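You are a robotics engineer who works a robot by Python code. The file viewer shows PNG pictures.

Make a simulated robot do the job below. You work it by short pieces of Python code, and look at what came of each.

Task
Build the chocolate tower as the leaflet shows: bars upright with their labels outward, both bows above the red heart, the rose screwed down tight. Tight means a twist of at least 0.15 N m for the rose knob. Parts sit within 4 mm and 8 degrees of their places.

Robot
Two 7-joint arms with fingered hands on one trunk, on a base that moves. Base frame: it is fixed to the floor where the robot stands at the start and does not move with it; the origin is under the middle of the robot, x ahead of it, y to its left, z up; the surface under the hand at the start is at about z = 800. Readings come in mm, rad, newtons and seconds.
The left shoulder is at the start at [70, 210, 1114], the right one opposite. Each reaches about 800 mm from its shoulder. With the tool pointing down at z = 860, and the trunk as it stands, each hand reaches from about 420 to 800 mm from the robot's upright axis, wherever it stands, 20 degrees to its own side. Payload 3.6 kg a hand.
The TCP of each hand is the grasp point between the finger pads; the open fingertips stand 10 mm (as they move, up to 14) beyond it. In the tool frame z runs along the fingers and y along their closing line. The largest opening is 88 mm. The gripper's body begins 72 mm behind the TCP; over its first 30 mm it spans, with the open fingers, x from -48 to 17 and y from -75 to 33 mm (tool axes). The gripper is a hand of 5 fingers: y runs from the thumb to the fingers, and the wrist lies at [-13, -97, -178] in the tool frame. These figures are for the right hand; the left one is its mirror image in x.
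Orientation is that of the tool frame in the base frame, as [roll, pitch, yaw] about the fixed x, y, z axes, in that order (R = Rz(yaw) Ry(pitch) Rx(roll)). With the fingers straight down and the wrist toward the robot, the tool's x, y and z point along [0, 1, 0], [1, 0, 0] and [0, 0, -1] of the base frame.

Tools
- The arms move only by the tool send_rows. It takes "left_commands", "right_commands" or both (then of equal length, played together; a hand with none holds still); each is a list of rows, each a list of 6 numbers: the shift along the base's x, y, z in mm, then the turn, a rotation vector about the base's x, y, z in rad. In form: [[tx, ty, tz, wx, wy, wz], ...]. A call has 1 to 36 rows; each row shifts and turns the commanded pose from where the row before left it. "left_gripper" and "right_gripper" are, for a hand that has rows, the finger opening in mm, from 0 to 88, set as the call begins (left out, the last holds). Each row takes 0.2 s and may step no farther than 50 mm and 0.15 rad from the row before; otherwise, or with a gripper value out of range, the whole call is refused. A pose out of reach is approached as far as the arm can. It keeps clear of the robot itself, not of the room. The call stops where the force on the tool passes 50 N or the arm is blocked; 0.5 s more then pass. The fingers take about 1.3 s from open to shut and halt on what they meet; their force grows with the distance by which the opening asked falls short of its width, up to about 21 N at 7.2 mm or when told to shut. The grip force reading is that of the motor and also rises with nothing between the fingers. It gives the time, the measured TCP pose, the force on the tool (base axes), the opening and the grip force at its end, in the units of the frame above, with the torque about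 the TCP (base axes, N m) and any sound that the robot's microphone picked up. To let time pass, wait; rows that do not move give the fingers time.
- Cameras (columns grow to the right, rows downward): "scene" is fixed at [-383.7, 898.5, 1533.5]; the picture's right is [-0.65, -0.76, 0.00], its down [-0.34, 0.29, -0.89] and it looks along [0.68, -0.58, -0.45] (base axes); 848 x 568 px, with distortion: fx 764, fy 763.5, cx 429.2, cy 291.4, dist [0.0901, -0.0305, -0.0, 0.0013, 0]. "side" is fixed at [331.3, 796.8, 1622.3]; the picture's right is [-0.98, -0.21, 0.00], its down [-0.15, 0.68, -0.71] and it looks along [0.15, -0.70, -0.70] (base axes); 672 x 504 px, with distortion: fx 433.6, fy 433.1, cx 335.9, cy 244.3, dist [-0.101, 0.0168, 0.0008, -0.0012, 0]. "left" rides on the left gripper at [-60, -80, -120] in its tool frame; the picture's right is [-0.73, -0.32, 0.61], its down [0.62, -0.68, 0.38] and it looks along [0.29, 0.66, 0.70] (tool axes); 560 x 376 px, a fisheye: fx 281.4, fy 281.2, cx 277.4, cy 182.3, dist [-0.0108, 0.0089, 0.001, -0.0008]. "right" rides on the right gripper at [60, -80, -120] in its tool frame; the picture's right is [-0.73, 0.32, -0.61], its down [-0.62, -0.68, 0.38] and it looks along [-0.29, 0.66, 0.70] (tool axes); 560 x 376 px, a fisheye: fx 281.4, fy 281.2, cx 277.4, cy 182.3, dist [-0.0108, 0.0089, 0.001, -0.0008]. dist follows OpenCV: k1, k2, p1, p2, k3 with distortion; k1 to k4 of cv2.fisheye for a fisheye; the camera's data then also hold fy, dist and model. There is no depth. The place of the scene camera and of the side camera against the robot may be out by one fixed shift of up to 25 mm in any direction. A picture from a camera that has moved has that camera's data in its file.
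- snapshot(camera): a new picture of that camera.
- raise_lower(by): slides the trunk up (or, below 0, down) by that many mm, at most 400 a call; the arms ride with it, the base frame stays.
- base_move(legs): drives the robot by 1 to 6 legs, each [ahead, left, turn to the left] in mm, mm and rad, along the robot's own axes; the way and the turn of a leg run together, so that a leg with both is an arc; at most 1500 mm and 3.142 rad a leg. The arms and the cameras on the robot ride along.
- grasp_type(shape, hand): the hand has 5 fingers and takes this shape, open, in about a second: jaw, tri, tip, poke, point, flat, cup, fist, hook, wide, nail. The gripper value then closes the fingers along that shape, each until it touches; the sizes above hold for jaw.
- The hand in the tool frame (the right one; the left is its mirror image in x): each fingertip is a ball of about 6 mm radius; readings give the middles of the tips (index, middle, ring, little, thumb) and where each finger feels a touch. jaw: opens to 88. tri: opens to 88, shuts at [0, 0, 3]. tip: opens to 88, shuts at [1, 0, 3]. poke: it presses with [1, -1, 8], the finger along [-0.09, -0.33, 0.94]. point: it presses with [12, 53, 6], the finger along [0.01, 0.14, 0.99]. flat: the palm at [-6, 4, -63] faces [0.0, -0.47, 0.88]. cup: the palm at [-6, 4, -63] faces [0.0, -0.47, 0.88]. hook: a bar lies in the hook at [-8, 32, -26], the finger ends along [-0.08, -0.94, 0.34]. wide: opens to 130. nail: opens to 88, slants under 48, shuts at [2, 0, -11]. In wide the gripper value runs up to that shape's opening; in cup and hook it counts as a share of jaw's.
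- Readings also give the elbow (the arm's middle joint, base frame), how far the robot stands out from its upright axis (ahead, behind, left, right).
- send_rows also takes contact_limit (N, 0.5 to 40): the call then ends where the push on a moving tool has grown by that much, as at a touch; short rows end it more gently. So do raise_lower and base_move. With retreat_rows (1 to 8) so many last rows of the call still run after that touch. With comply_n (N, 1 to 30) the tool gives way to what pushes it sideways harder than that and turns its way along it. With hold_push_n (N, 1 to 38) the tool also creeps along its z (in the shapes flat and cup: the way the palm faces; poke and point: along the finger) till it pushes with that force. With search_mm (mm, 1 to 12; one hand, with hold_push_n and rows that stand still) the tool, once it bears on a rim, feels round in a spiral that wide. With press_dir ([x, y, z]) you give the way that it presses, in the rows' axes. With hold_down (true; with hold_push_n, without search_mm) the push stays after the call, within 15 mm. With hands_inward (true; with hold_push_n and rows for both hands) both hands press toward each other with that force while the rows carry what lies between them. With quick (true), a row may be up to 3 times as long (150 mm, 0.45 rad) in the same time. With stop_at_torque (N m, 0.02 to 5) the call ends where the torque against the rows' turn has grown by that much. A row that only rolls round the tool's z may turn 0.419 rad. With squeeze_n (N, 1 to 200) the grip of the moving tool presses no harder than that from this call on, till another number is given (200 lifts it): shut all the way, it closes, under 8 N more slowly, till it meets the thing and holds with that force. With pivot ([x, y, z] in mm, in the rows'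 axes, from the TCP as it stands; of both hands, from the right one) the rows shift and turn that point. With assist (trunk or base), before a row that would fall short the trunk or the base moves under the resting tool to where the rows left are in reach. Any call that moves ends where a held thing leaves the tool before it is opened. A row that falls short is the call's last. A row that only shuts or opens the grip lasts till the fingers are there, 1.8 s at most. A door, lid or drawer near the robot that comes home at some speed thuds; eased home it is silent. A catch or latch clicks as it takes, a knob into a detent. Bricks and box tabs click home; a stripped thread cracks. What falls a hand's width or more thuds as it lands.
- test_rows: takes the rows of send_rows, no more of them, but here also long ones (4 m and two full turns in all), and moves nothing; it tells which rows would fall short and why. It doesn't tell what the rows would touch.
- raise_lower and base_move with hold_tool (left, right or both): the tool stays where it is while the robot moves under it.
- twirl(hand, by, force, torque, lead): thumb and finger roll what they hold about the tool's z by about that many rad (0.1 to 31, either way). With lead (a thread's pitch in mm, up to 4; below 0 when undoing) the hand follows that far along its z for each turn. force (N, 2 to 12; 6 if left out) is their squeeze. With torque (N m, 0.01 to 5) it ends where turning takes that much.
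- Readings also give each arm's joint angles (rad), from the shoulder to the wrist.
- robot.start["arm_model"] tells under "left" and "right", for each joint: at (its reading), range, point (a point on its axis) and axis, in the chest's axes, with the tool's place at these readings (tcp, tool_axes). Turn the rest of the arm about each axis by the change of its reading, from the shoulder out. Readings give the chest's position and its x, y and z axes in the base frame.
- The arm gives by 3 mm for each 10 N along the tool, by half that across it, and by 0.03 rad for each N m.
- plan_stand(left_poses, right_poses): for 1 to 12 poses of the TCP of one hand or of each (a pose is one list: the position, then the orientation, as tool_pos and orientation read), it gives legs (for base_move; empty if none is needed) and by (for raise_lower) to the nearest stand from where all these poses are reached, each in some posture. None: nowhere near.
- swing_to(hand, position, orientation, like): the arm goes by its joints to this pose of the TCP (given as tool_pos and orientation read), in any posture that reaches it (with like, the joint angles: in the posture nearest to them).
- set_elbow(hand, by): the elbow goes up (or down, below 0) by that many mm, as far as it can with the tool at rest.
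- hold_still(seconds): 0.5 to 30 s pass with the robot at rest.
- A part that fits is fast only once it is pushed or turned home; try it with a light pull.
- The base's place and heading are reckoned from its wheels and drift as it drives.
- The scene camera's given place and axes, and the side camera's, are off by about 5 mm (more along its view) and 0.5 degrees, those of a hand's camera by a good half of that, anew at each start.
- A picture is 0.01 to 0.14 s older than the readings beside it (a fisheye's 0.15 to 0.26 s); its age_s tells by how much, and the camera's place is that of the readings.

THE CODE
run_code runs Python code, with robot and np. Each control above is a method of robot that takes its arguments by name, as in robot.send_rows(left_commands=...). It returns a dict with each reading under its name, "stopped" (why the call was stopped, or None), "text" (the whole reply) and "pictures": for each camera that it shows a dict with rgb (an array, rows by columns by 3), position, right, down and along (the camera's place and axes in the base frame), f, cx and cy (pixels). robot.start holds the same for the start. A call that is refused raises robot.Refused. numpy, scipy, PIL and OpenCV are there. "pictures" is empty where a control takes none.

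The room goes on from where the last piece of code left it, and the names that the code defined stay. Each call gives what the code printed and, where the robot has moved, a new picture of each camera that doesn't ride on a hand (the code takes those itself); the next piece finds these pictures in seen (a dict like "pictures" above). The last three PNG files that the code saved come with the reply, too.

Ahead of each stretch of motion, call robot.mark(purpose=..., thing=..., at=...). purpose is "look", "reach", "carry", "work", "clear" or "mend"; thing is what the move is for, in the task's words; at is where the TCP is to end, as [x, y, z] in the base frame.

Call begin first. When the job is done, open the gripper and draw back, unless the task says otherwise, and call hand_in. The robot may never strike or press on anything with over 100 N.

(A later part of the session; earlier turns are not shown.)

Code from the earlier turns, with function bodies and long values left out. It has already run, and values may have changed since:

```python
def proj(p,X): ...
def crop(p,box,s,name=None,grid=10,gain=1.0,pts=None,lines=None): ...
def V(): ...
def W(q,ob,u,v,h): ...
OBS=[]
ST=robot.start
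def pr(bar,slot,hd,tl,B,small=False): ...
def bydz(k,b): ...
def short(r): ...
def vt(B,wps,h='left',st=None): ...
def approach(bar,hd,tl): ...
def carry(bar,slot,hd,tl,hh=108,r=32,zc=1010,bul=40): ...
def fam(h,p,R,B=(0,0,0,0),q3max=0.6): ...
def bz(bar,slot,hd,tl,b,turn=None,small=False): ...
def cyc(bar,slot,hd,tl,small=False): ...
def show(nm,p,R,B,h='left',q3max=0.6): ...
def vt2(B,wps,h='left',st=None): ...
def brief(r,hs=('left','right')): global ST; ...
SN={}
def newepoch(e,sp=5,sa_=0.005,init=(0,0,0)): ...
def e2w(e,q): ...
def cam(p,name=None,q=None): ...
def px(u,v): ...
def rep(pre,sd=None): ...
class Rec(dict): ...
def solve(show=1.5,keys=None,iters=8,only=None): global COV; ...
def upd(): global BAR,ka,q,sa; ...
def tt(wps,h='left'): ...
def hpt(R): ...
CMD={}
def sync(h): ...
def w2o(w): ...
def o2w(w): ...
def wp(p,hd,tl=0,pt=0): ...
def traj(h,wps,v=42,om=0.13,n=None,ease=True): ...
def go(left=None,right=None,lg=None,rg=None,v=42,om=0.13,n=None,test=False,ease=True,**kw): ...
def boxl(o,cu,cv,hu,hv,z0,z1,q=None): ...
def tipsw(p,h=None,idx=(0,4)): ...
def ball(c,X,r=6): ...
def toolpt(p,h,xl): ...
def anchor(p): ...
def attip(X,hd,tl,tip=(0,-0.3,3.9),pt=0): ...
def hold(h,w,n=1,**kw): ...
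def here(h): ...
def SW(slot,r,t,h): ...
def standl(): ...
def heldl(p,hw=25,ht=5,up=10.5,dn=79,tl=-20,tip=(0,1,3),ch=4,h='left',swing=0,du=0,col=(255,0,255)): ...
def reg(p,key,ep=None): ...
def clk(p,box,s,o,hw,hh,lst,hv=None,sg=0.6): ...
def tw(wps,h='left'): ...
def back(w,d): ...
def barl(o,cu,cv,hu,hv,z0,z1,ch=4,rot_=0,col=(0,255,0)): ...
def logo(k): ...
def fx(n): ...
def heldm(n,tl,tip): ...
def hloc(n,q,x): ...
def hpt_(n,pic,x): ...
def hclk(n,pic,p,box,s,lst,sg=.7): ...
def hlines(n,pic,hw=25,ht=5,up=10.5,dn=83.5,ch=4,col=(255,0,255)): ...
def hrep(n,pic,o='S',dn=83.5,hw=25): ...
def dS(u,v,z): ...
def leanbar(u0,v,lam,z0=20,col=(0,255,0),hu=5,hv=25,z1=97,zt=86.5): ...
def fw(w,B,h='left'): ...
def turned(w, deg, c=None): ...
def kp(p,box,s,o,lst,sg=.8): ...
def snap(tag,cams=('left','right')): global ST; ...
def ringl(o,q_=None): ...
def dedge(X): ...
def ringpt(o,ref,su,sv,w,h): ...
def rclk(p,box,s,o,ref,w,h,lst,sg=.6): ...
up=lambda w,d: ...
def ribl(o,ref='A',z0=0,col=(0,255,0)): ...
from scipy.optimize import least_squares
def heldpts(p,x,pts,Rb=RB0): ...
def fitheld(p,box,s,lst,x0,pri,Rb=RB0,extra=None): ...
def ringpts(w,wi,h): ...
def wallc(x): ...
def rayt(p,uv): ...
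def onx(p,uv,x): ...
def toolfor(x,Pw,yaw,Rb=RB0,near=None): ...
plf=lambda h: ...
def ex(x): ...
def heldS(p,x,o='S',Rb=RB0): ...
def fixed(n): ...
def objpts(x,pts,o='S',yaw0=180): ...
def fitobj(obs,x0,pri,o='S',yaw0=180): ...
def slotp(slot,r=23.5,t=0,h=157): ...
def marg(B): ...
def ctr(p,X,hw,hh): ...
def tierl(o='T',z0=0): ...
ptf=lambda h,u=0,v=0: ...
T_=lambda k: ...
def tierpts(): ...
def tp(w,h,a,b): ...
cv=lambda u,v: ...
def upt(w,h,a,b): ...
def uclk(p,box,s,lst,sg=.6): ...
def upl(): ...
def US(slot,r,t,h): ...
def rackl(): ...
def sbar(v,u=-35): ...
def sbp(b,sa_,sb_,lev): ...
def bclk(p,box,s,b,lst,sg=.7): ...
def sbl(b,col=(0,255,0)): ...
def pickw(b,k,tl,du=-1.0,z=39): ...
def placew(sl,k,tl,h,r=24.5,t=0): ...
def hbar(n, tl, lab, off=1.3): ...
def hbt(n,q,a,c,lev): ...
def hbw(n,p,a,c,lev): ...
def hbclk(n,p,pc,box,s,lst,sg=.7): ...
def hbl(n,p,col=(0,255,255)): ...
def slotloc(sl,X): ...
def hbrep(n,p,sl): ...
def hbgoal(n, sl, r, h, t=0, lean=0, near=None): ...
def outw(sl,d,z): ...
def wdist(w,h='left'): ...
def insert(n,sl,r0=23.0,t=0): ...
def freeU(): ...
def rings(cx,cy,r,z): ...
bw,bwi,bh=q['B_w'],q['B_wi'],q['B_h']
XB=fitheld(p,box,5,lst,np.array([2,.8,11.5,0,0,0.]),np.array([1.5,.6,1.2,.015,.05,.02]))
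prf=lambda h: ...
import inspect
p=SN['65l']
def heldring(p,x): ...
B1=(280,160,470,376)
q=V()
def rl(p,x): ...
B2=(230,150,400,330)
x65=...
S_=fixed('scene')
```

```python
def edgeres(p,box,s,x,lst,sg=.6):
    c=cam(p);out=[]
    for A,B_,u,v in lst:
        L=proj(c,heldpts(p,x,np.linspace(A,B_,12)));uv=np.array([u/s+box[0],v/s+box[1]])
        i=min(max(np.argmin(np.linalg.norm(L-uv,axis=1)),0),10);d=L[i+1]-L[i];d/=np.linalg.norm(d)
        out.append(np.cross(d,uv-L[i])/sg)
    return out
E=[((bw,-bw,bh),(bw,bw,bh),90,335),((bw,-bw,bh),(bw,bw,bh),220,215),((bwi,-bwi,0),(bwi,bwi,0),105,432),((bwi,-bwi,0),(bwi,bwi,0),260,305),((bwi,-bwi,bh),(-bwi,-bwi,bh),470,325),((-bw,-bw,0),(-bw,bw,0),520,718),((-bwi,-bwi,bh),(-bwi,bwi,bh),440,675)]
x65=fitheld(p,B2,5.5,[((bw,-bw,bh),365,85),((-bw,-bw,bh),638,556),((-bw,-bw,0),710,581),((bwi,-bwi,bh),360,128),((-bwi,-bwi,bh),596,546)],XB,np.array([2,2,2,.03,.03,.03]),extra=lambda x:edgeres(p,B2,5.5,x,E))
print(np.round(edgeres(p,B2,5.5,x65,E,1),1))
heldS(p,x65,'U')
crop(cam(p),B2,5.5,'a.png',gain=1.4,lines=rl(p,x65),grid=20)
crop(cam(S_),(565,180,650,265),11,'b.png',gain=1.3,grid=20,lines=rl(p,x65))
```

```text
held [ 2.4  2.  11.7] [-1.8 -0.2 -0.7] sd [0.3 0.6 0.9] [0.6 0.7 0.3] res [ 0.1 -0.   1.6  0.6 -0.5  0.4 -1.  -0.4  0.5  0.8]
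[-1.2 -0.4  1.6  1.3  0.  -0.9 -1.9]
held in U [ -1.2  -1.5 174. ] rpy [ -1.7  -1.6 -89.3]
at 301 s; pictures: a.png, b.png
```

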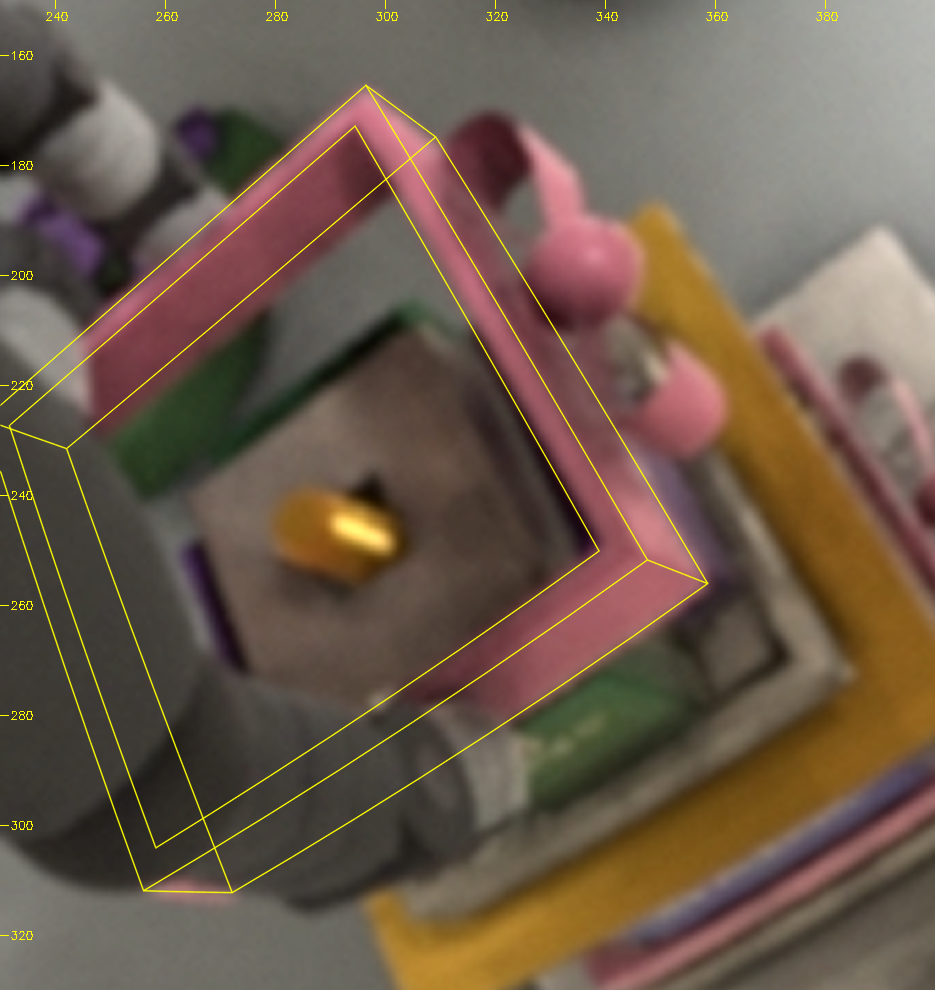

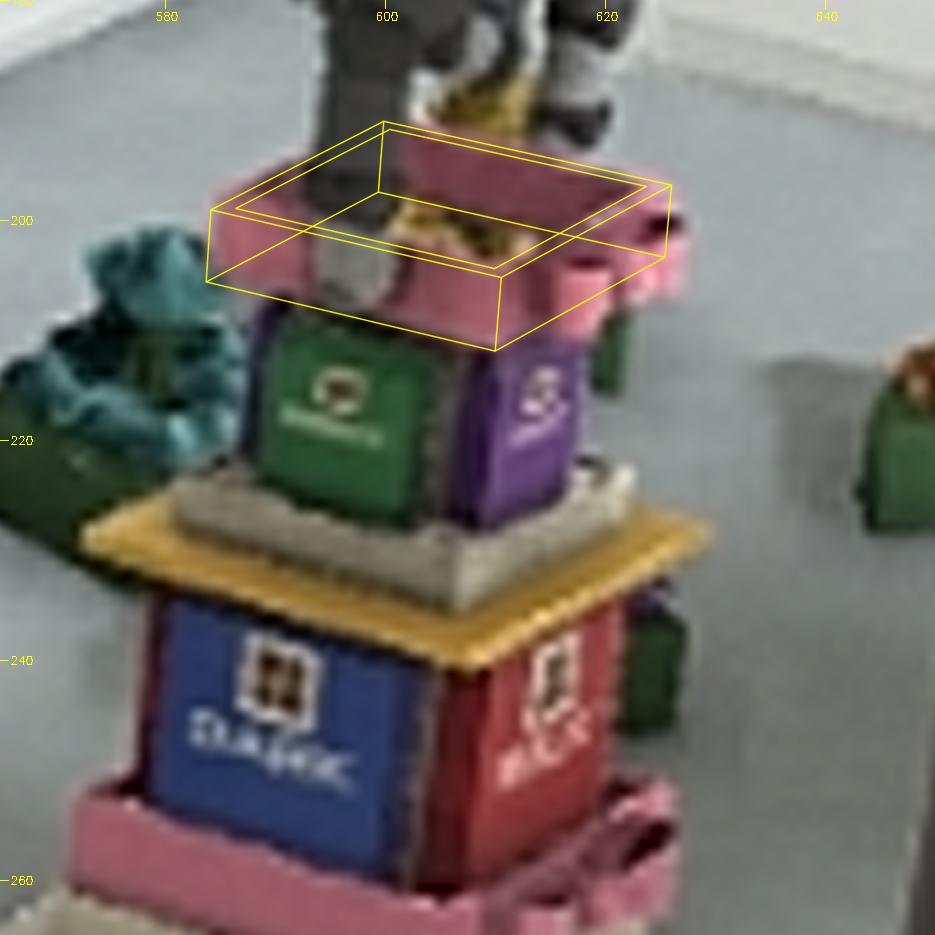

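```python
XB=np.array([2.2,1.1,10.7,0,np.radians(.7),np.radians(-.6)])
heldS(p,XB,'U')
def usq(w,h): return np.array([W(q,'U',a*w,b*w,q['U_z']+h) for a,b in[(1,1),(1,-1),(-1,-1),(-1,1),(1,1)]])
crop(cam(p),B2,5.5,'a.png',gain=2.0,lines=[(usq(27.5,47),(255,255,0)),(usq(23,47),(0,255,255)),(usq(18.2,51.9),(0,255,0))],grid=20)
```

```text
held in U [ -1.4  -0.6 174.9] rpy [ -0.9   0.2 -89.4]
at 301 s; pictures: a.png
```

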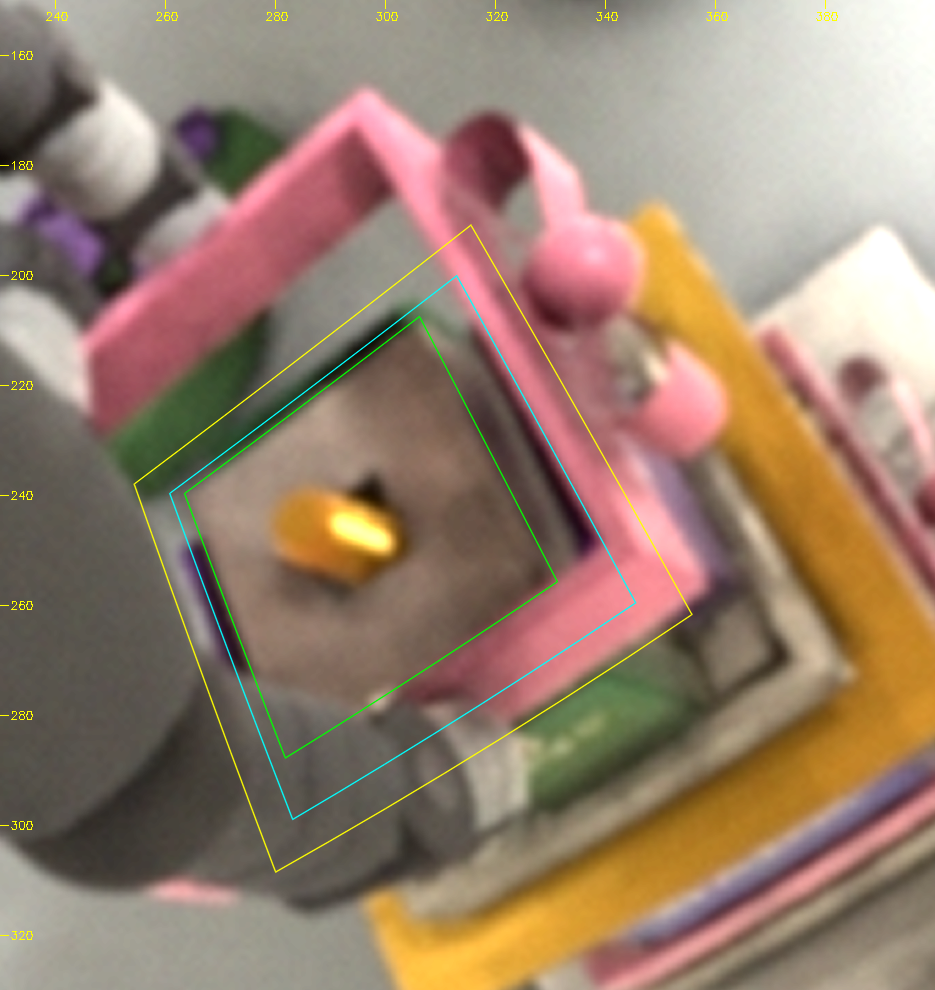

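```python
anchor(p)
ua=np.degrees(V()['U_a']); print(ua)
print(np.array(ST['left_fingertips']))
robot.mark(purpose='carry',thing='small ribbon',at=[float(x) for x in w2o(prf(14.6))[:3]])
r=go(left=[prf(52),prf(13)],v=3.5,contact_limit=3)
snap('66',('left',))
p=SN['66l']
crop(cam(p),(200,130,420,360),4.4,'a.png',gain=1.4,grid=20,lines=upl())
S_=fixed('scene')
crop(cam(S_),(565,180,650,265),11,'b.png',gain=1.3,grid=20)
```

```text
anchor shift [-0.   -0.05  0.57  0.07 -0.02  0.05]
6.365062203302378
[[  1.1  34.8   3.1]
 [  6.8  -2.1 -48.9]
 [ 20.5  -4.  -54.7]
 [ 30.6  -5.  -58.2]
 [ -1.4 -34.    2.2]]
stopped: stopped in row 13 (left hand): the force on the tool changed by as much as was asked; the commanded pose now lies on the row's line, as far along as the tool got | t 303.9 base [135.3, -195.7, -1.218] chest [138.0, -200.3, 1351.3]
  left [523.7, -375.1, 956.0] [-3.139, 0.014, 0.127] F [2.0, -0.5, 1.2] M [0.03, 0.03, 0.04] w 55.8 gf 7.1 q [-0.869, 0.923, 0.188, 2.344, 0.492, -0.761, 0.405]
   > left_touch: [[-0.4, 32.2, 2.3], [4.8, 3.4, -26.5], -, -, [-1.3, -28.6, 3.0]]
   > left joints allow a turn about the tool's z of: [0.524, -1.047]
   > stopped in row 13 (left hand): the force on the tool changed by as much as was asked; the commanded pose now lies on the row's line, as far along as the tool got
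  pic 66l vs last reading [ 0.4 -0.6  1.2]
at 304 s; pictures: scene, side, a.png, b.png
```

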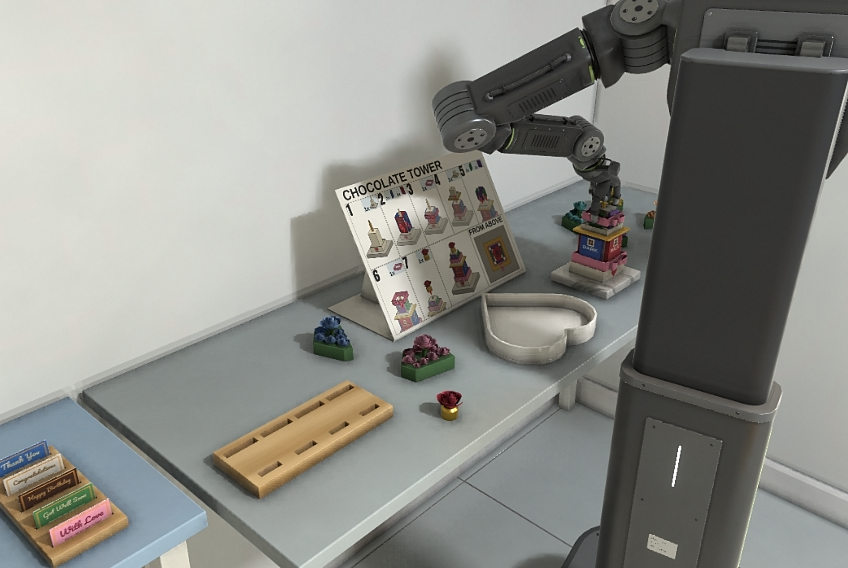

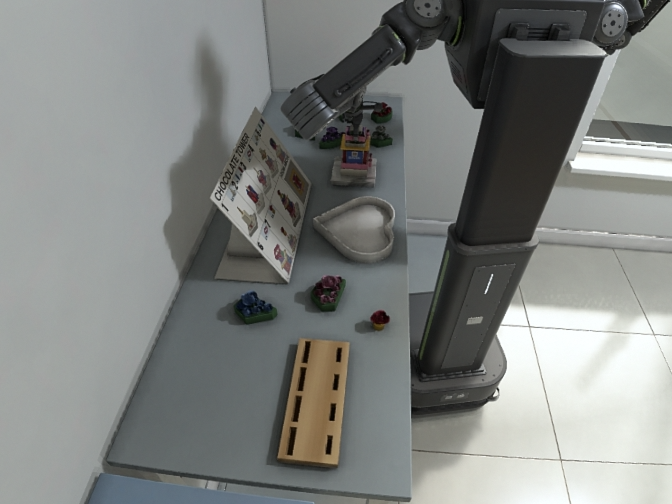

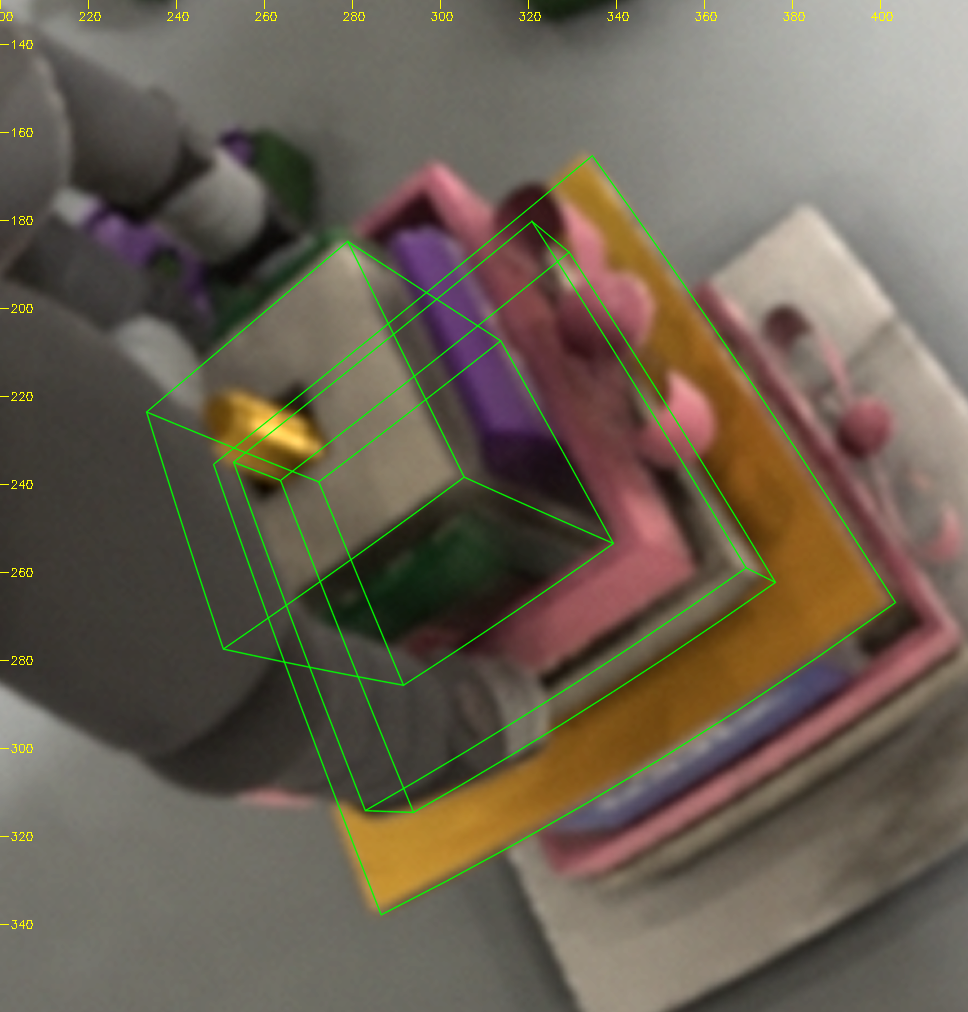

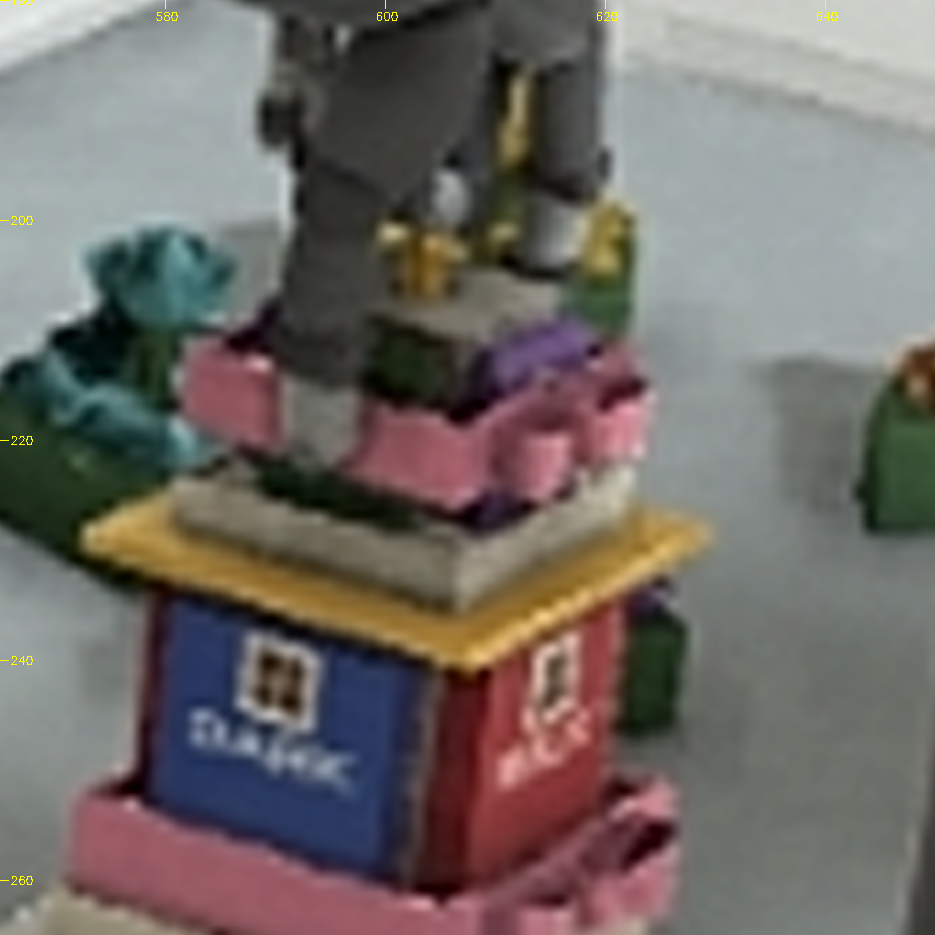

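```python
robot.mark(purpose='clear',thing='small ribbon',at=[float(x) for x in w2o(up(here('left'),6))[:3]])
r=hold('left',72,n=1)
snap('67',('left',))
p=SN['67l']
crop(cam(p),(200,130,420,360),4.4,'a.png',gain=1.4,grid=20)
S_=fixed('scene')
crop(cam(S_),(565,180,650,265),11,'b.png',gain=1.3,grid=20)
```

```text
stopped: None | t 305.7 base [135.3, -195.6, -1.216] chest [137.4, -198.6, 1351.6]
  left [522.7, -373.6, 961.1] [3.137, 0.014, 0.127] F [6.0, 4.9, 12.9] M [-0.15, 0.04, 0.0] w 71.4 gf 0.0 q [-0.878, 0.923, 0.202, 2.353, 0.497, -0.759, 0.407]
   > left_mean force: [2.67, 1.59, 5.07]
   > left_touch: [-, [4.8, 2.5, -22.8], -, -, -]
   > right_mean force: [0.16, 0.26, -0.19]
   > left joints allow a turn about the tool's z of: [0.524, -1.047]
  tips [[0.1, 40.5, 3.4], [0.2, -43.7, 2.4]]
  pic 67l vs last reading [ 1.2 -0.4  0.2]
at 306 s; pictures: scene, side, a.png, b.png
```

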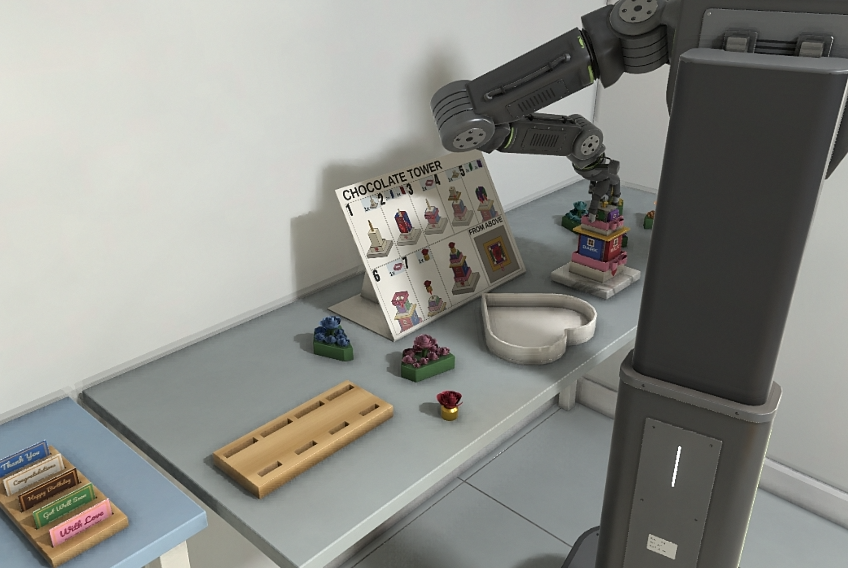

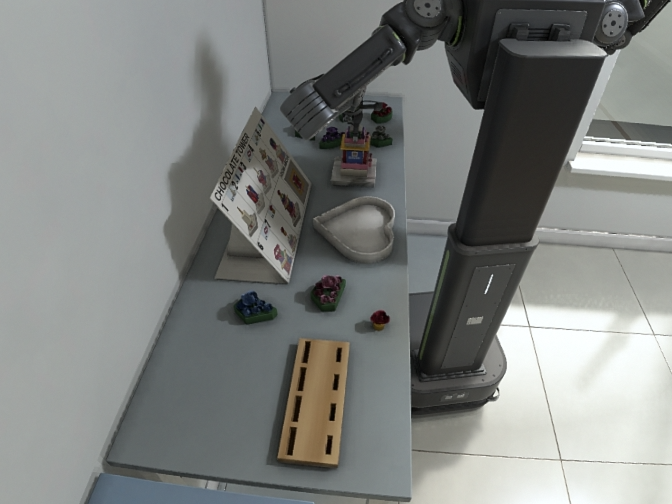

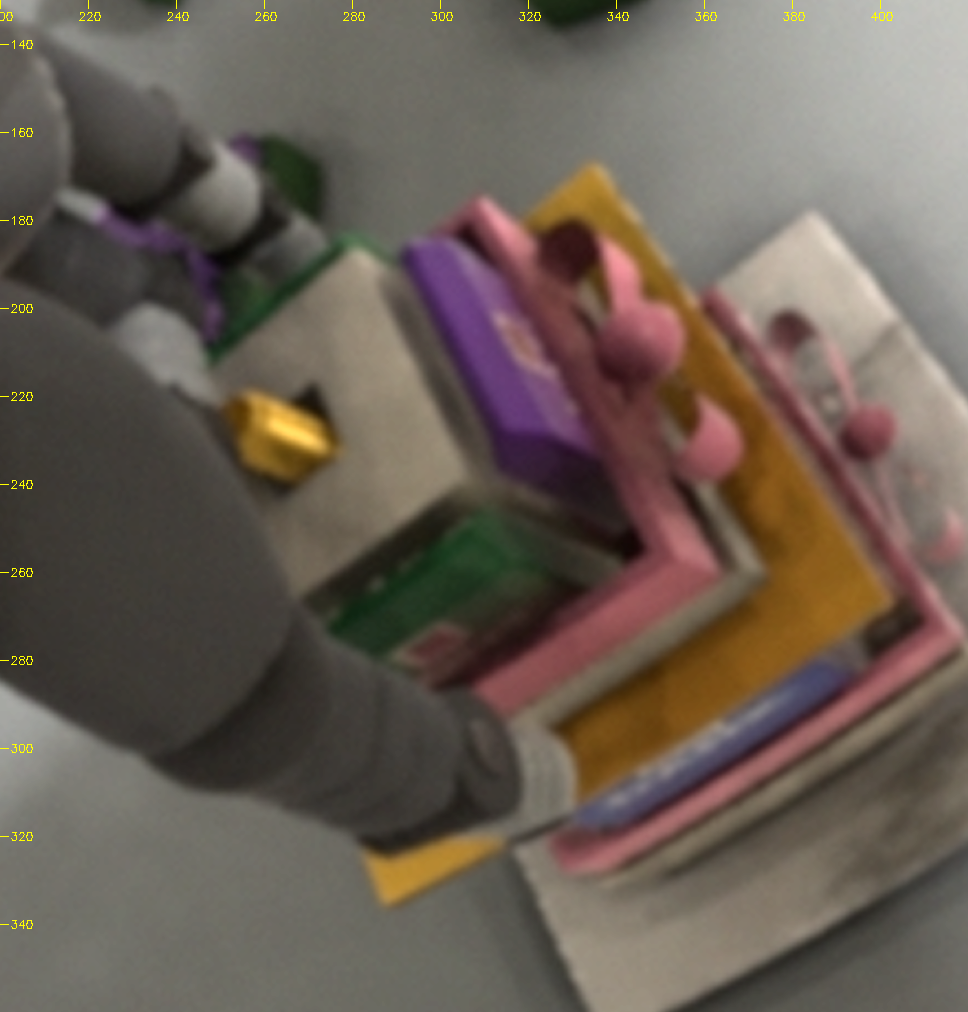

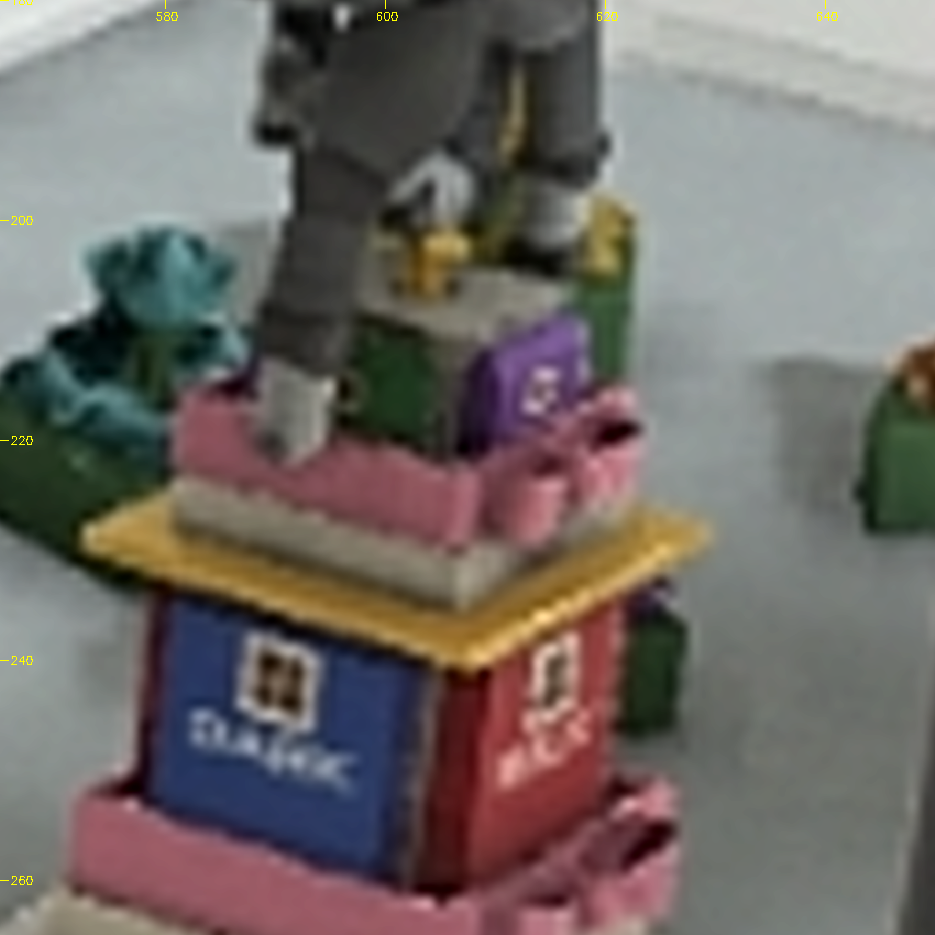

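```python
w0=here('left'); print(w0, CMD['left'])
tgt=up(CMD['left'],66)
robot.mark(purpose='clear',thing='small ribbon',at=[float(x) for x in w2o(tgt)[:3]])
r=go(left=[tgt],v=16)
snap('68',('left',))
p=SN['68l']
crop(cam(p),(240,150,480,376),4.2,'a.png',gain=1.4,grid=20,lines=upl()+standl())
crop(cam(p),(240,150,480,376),4.2,'b.png',gain=1.4,grid=20)
S_=fixed('scene')
crop(cam(S_),(545,180,655,305),8,'c.png',gain=1.3,grid=20)
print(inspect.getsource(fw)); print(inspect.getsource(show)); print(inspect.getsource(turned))
```

```text
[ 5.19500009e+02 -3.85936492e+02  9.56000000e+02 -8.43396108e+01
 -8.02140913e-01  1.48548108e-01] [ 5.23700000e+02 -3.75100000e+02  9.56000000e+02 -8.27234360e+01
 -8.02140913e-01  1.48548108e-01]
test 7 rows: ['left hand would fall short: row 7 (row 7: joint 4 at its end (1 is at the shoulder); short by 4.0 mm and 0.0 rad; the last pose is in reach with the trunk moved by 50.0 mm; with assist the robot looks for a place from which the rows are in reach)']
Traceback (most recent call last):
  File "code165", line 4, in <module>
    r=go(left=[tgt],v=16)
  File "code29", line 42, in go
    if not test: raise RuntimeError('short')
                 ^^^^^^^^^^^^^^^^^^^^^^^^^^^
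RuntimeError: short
at 306 s; pictures: scene, side
```

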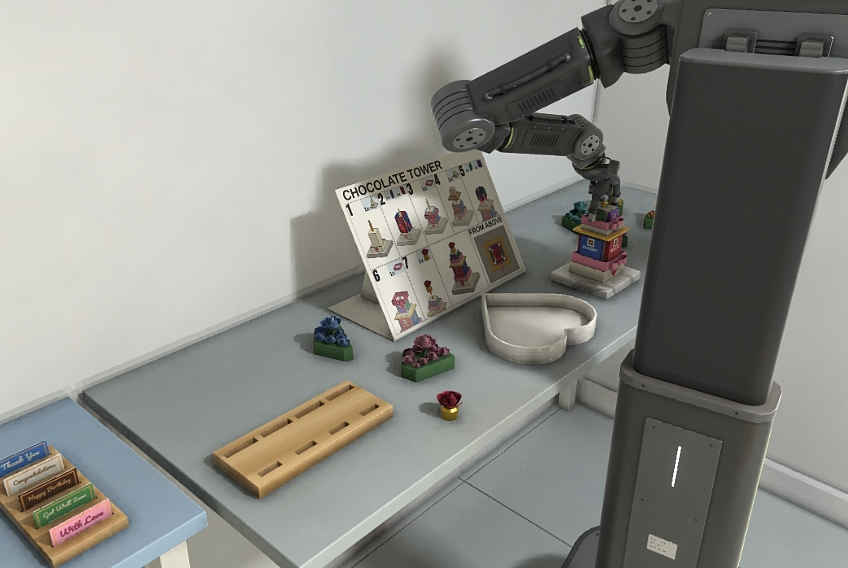

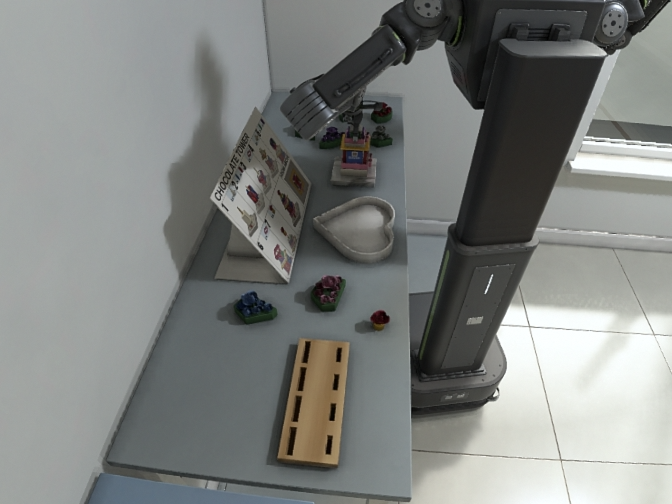

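```python
p38=SN['38l']
crop(cam(p38),(305,30,385,110),11,'a.png',gain=1.5,grid=20)
S_=fixed('scene'); D_=fixed('side')
crop(cam(S_),(425,380,475,430),18,'b.png',gain=1.5,grid=10)
crop(cam(D_),(360,300,400,340),22,'c.png',gain=1.5,grid=10)
```

```text
at 306 s; pictures: a.png, b.png, c.png
```

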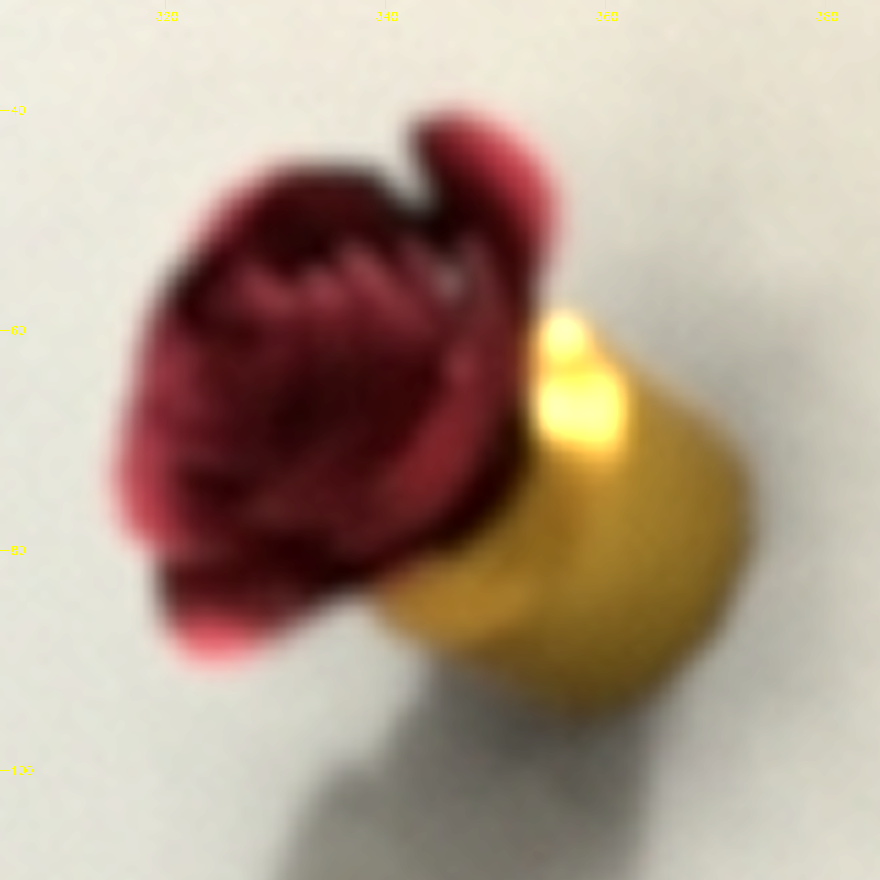

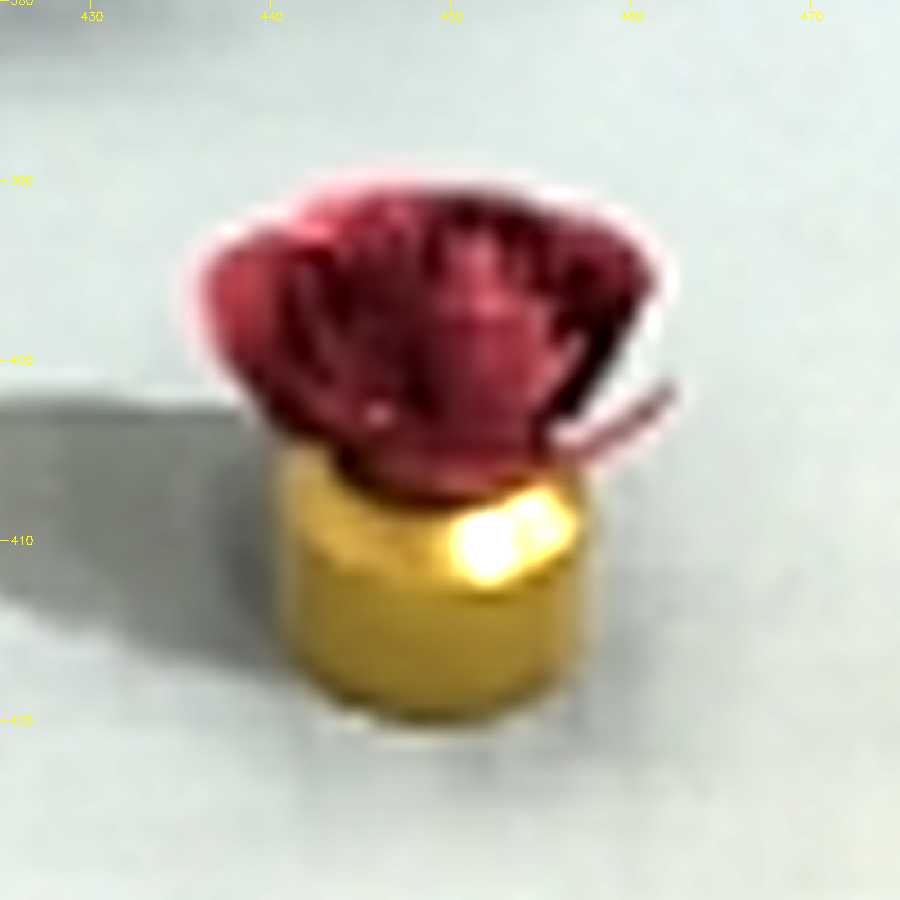

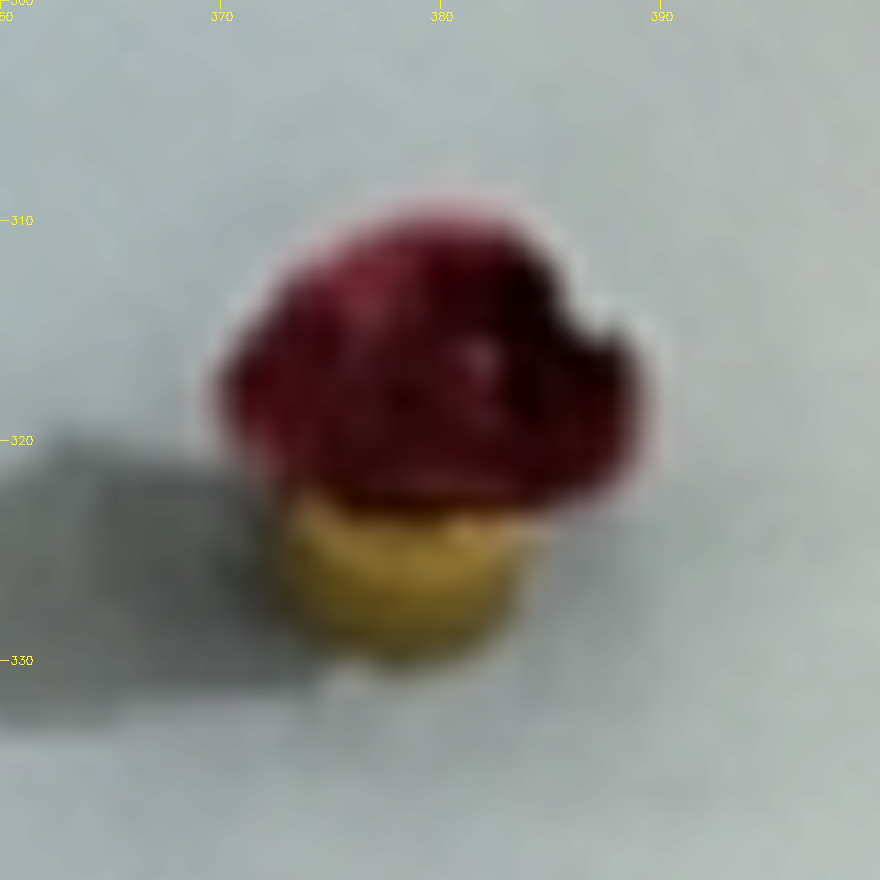

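```python
zt=V()['zt'] if 'zt' in V() else 802.3
c38=cam(p38);cS=cam(S_);cD=cam(D_)
def circ(c,r,z): 
    t=np.linspace(0,2*np.pi,73);return np.c_[c[0]+r*np.cos(t),c[1]+r*np.sin(t),np.full(73,z)]
def cres(cm,c,r,z,uvs):
    L=proj(cm,np.c_[c[0]+r*np.cos(TT),c[1]+r*np.sin(TT),np.full(len(TT),z)]);ctr=L.mean(0);out=[]
    for uv in uvs:
        i=np.argmin(np.linalg.norm(L-uv,axis=1));d=L[(i+1)%len(L)]-L[i-1];d/=np.linalg.norm(d);n=np.array([d[1],-d[0]]);n*=np.sign(n@(L[i]-ctr));out.append(n@(uv-L[i]))
    return out
TT=np.linspace(0,2*np.pi,360,endpoint=False)
f38=lambda l:np.array(l)/11+(305,30);fS=lambda l:np.array(l)/18+(425,380);fD=lambda l:np.array(l)/22+(360,300)
def f(x):
    c=x[:2];r=x[2]
    return np.r_[cres(c38,c,r,zt,f38([(735,445),(757,520),(735,600),(680,670),(600,712)])),cres(cS,c,r,zt,fS([(290,665),(350,712),(435,727),(520,712),(580,665)])),cres(cS,c,r,zt+x[3],fS([(285,535),(350,580),(440,598),(530,580),(590,530)])),cres(c38,c,r,zt+x[3],f38([(590,480),(565,570),(500,640)]))]
o=least_squares(f,[355,210,14,16]);print(o.x.round(1),o.fun.round(1))
RC=o.x[:2];Rr_=o.x[2];Rh=o.x[3]
L=[circ(RC,Rr_,zt),circ(RC,Rr_,zt+Rh),(circ(RC,20,zt+40),(0,255,255)),(circ(RC,10,zt+45),(255,255,0))]
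crop(c38,(305,30,385,110),11,'a.png',gain=1.5,grid=20,lines=L)
crop(cS,(425,380,475,430),18,'b.png',gain=1.5,grid=10,lines=L)
crop(cD,(360,300,400,340),22,'c.png',gain=1.5,grid=10,lines=L)
hs=list(range(-220,61,20))
print('        ',hs)
for th in(0,-10,-20,-30,-40,-50):
  for dz in(236,285):
    B=(131,-199,np.radians(th),dz)
    print(th,dz,'rod ',[fw(np.array([520,-387,992,h,0,0.]),B) for h in hs])
    print(th,dz,'rose',[fw(np.array([*RC,816,h,0,0.]),B) for h in hs])
```

```text
[139.4 646.9 492.1  14.6] [ 1.8 -2.5 -3.3 -0.8  4.7 -0.4 -2.1 -1.7  0.4  3.8 -0.8 -2.3 -2.   0.3
  3.9 -0.4 -1.2  2.1]
         [-220, -200, -180, -160, -140, -120, -100, -80, -60, -40, -20, 0, 20, 40, 60]
0 236 rod  [-1.0, -1.0, -1.0, -0.0, 0.2, 0.33, 0.42, 0.46, 0.44, 0.33, 0.17, 0.02, -0.08, -0.19, -0.28]
0 236 rose [-1.0, -1.0, -1.0, -1.0, -1.0, -1.0, -1.0, -1.0, -1.0, -1.0, -1.0, -1.0, -1.0, -1.0, -1.0]
0 285 rod  [-1.0, -1.0, -1.0, -1.0, 0.14, 0.29, 0.39, 0.43, 0.43, 0.34, 0.18, 0.05, -0.08, -0.18, -0.3]
0 285 rose [-1.0, -1.0, -1.0, -1.0, -1.0, -1.0, -1.0, -1.0, -1.0, -1.0, -1.0, -1.0, -1.0, -1.0, -1.0]
-10 236 rod  [-1.0, -0.15, 0.06, 0.26, 0.44, 0.57, 0.64, 0.65, 0.56, 0.4, 0.23, 0.11, 0.01, -0.06, -0.15]
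-10 236 rose [-1.0, -1.0, -1.0, -1.0, -1.0, -1.0, -1.0, -1.0, -1.0, -1.0, -1.0, -1.0, -1.0, -1.0, -1.0]
-10 285 rod  [-1.0, -1.0, -0.0, 0.23, 0.41, 0.54, 0.62, 0.64, 0.57, 0.41, 0.23, 0.11, 0.0, -0.07, -0.14]
-10 285 rose [-1.0, -1.0, -1.0, -1.0, -1.0, -1.0, -1.0, -1.0, -1.0, -1.0, -1.0, -1.0, -1.0, -1.0, -1.0]
-20 236 rod  [-0.04, 0.07, 0.23, 0.42, 0.59, 0.72, 0.75, 0.64, 0.51, 0.35, 0.24, 0.18, 0.11, 0.05, -0.01]
-20 236 rose [-1.0, -1.0, -1.0, -1.0, -1.0, -1.0, -1.0, -1.0, -1.0, -1.0, -1.0, -1.0, -1.0, -1.0, -1.0]
-20 285 rod  [-0.07, 0.05, 0.23, 0.41, 0.59, 0.72, 0.77, 0.72, 0.54, 0.35, 0.23, 0.15, 0.11, 0.04, -0.02]
-20 285 rose [-1.0, -1.0, -1.0, -1.0, -1.0, -1.0, -1.0, -1.0, -1.0, -1.0, -1.0, -1.0, -1.0, -1.0, -1.0]
-30 236 rod  [0.08, 0.18, 0.32, 0.48, 0.63, 0.73, 0.59, 0.49, 0.44, 0.27, 0.17, 0.13, 0.12, 0.12, 0.07]
-30 236 rose [-1.0, -1.0, -1.0, -1.0, -1.0, -1.0, -1.0, -1.0, -1.0, -1.0, -1.0, -1.0, -1.0, -1.0, -1.0]
-30 285 rod  [0.09, 0.19, 0.34, 0.5, 0.67, 0.75, 0.71, 0.61, 0.5, 0.27, 0.15, 0.12, 0.09, 0.1, 0.06]
-30 285 rose [-1.0, -1.0, -1.0, -1.0, -1.0, -1.0, -1.0, -1.0, -1.0, -1.0, -1.0, -1.0, -1.0, -1.0, -1.0]
-40 236 rod  [0.15, 0.26, 0.38, 0.5, 0.67, 0.57, 0.45, 0.36, 0.31, 0.19, 0.09, 0.07, 0.1, 0.08, 0.08]
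-40 236 rose [-1.0, -1.0, -1.0, -1.0, -1.0, -1.0, -1.0, -1.0, -1.0, -1.0, -1.0, -1.0, -1.0, -1.0, -1.0]
-40 285 rod  [0.18, 0.26, 0.41, 0.54, 0.72, 0.69, 0.57, 0.48, 0.43, 0.22, 0.11, 0.08, 0.07, 0.07, 0.09]
-40 285 rose [-1.0, -1.0, -1.0, -1.0, -1.0, -1.0, -1.0, -1.0, -1.0, -1.0, -1.0, -1.0, -1.0, -1.0, -1.0]
-50 236 rod  [0.2, 0.3, 0.39, 0.55, 0.57, 0.44, 0.33, 0.24, 0.19, 0.11, 0.02, 0.02, 0.04, 0.06, 0.08]
-50 236 rose [-1.0, -1.0, -1.0, -1.0, -1.0, -1.0, -1.0, -1.0, -1.0, -1.0, -1.0, -1.0, -1.0, -1.0, -1.0]
-50 285 rod  [0.23, 0.33, 0.43, 0.58, 0.68, 0.56, 0.45, 0.36, 0.31, 0.16, 0.1, 0.03, 0.05, 0.06, 0.07]
-50 285 rose [-1.0, -1.0, -1.0, -1.0, -1.0, -1.0, -1.0, -1.0, -1.0, -1.0, -1.0, -1.0, -1.0, -1.0, -1.0]
at 306 s; pictures: a.png, b.png, c.png
```

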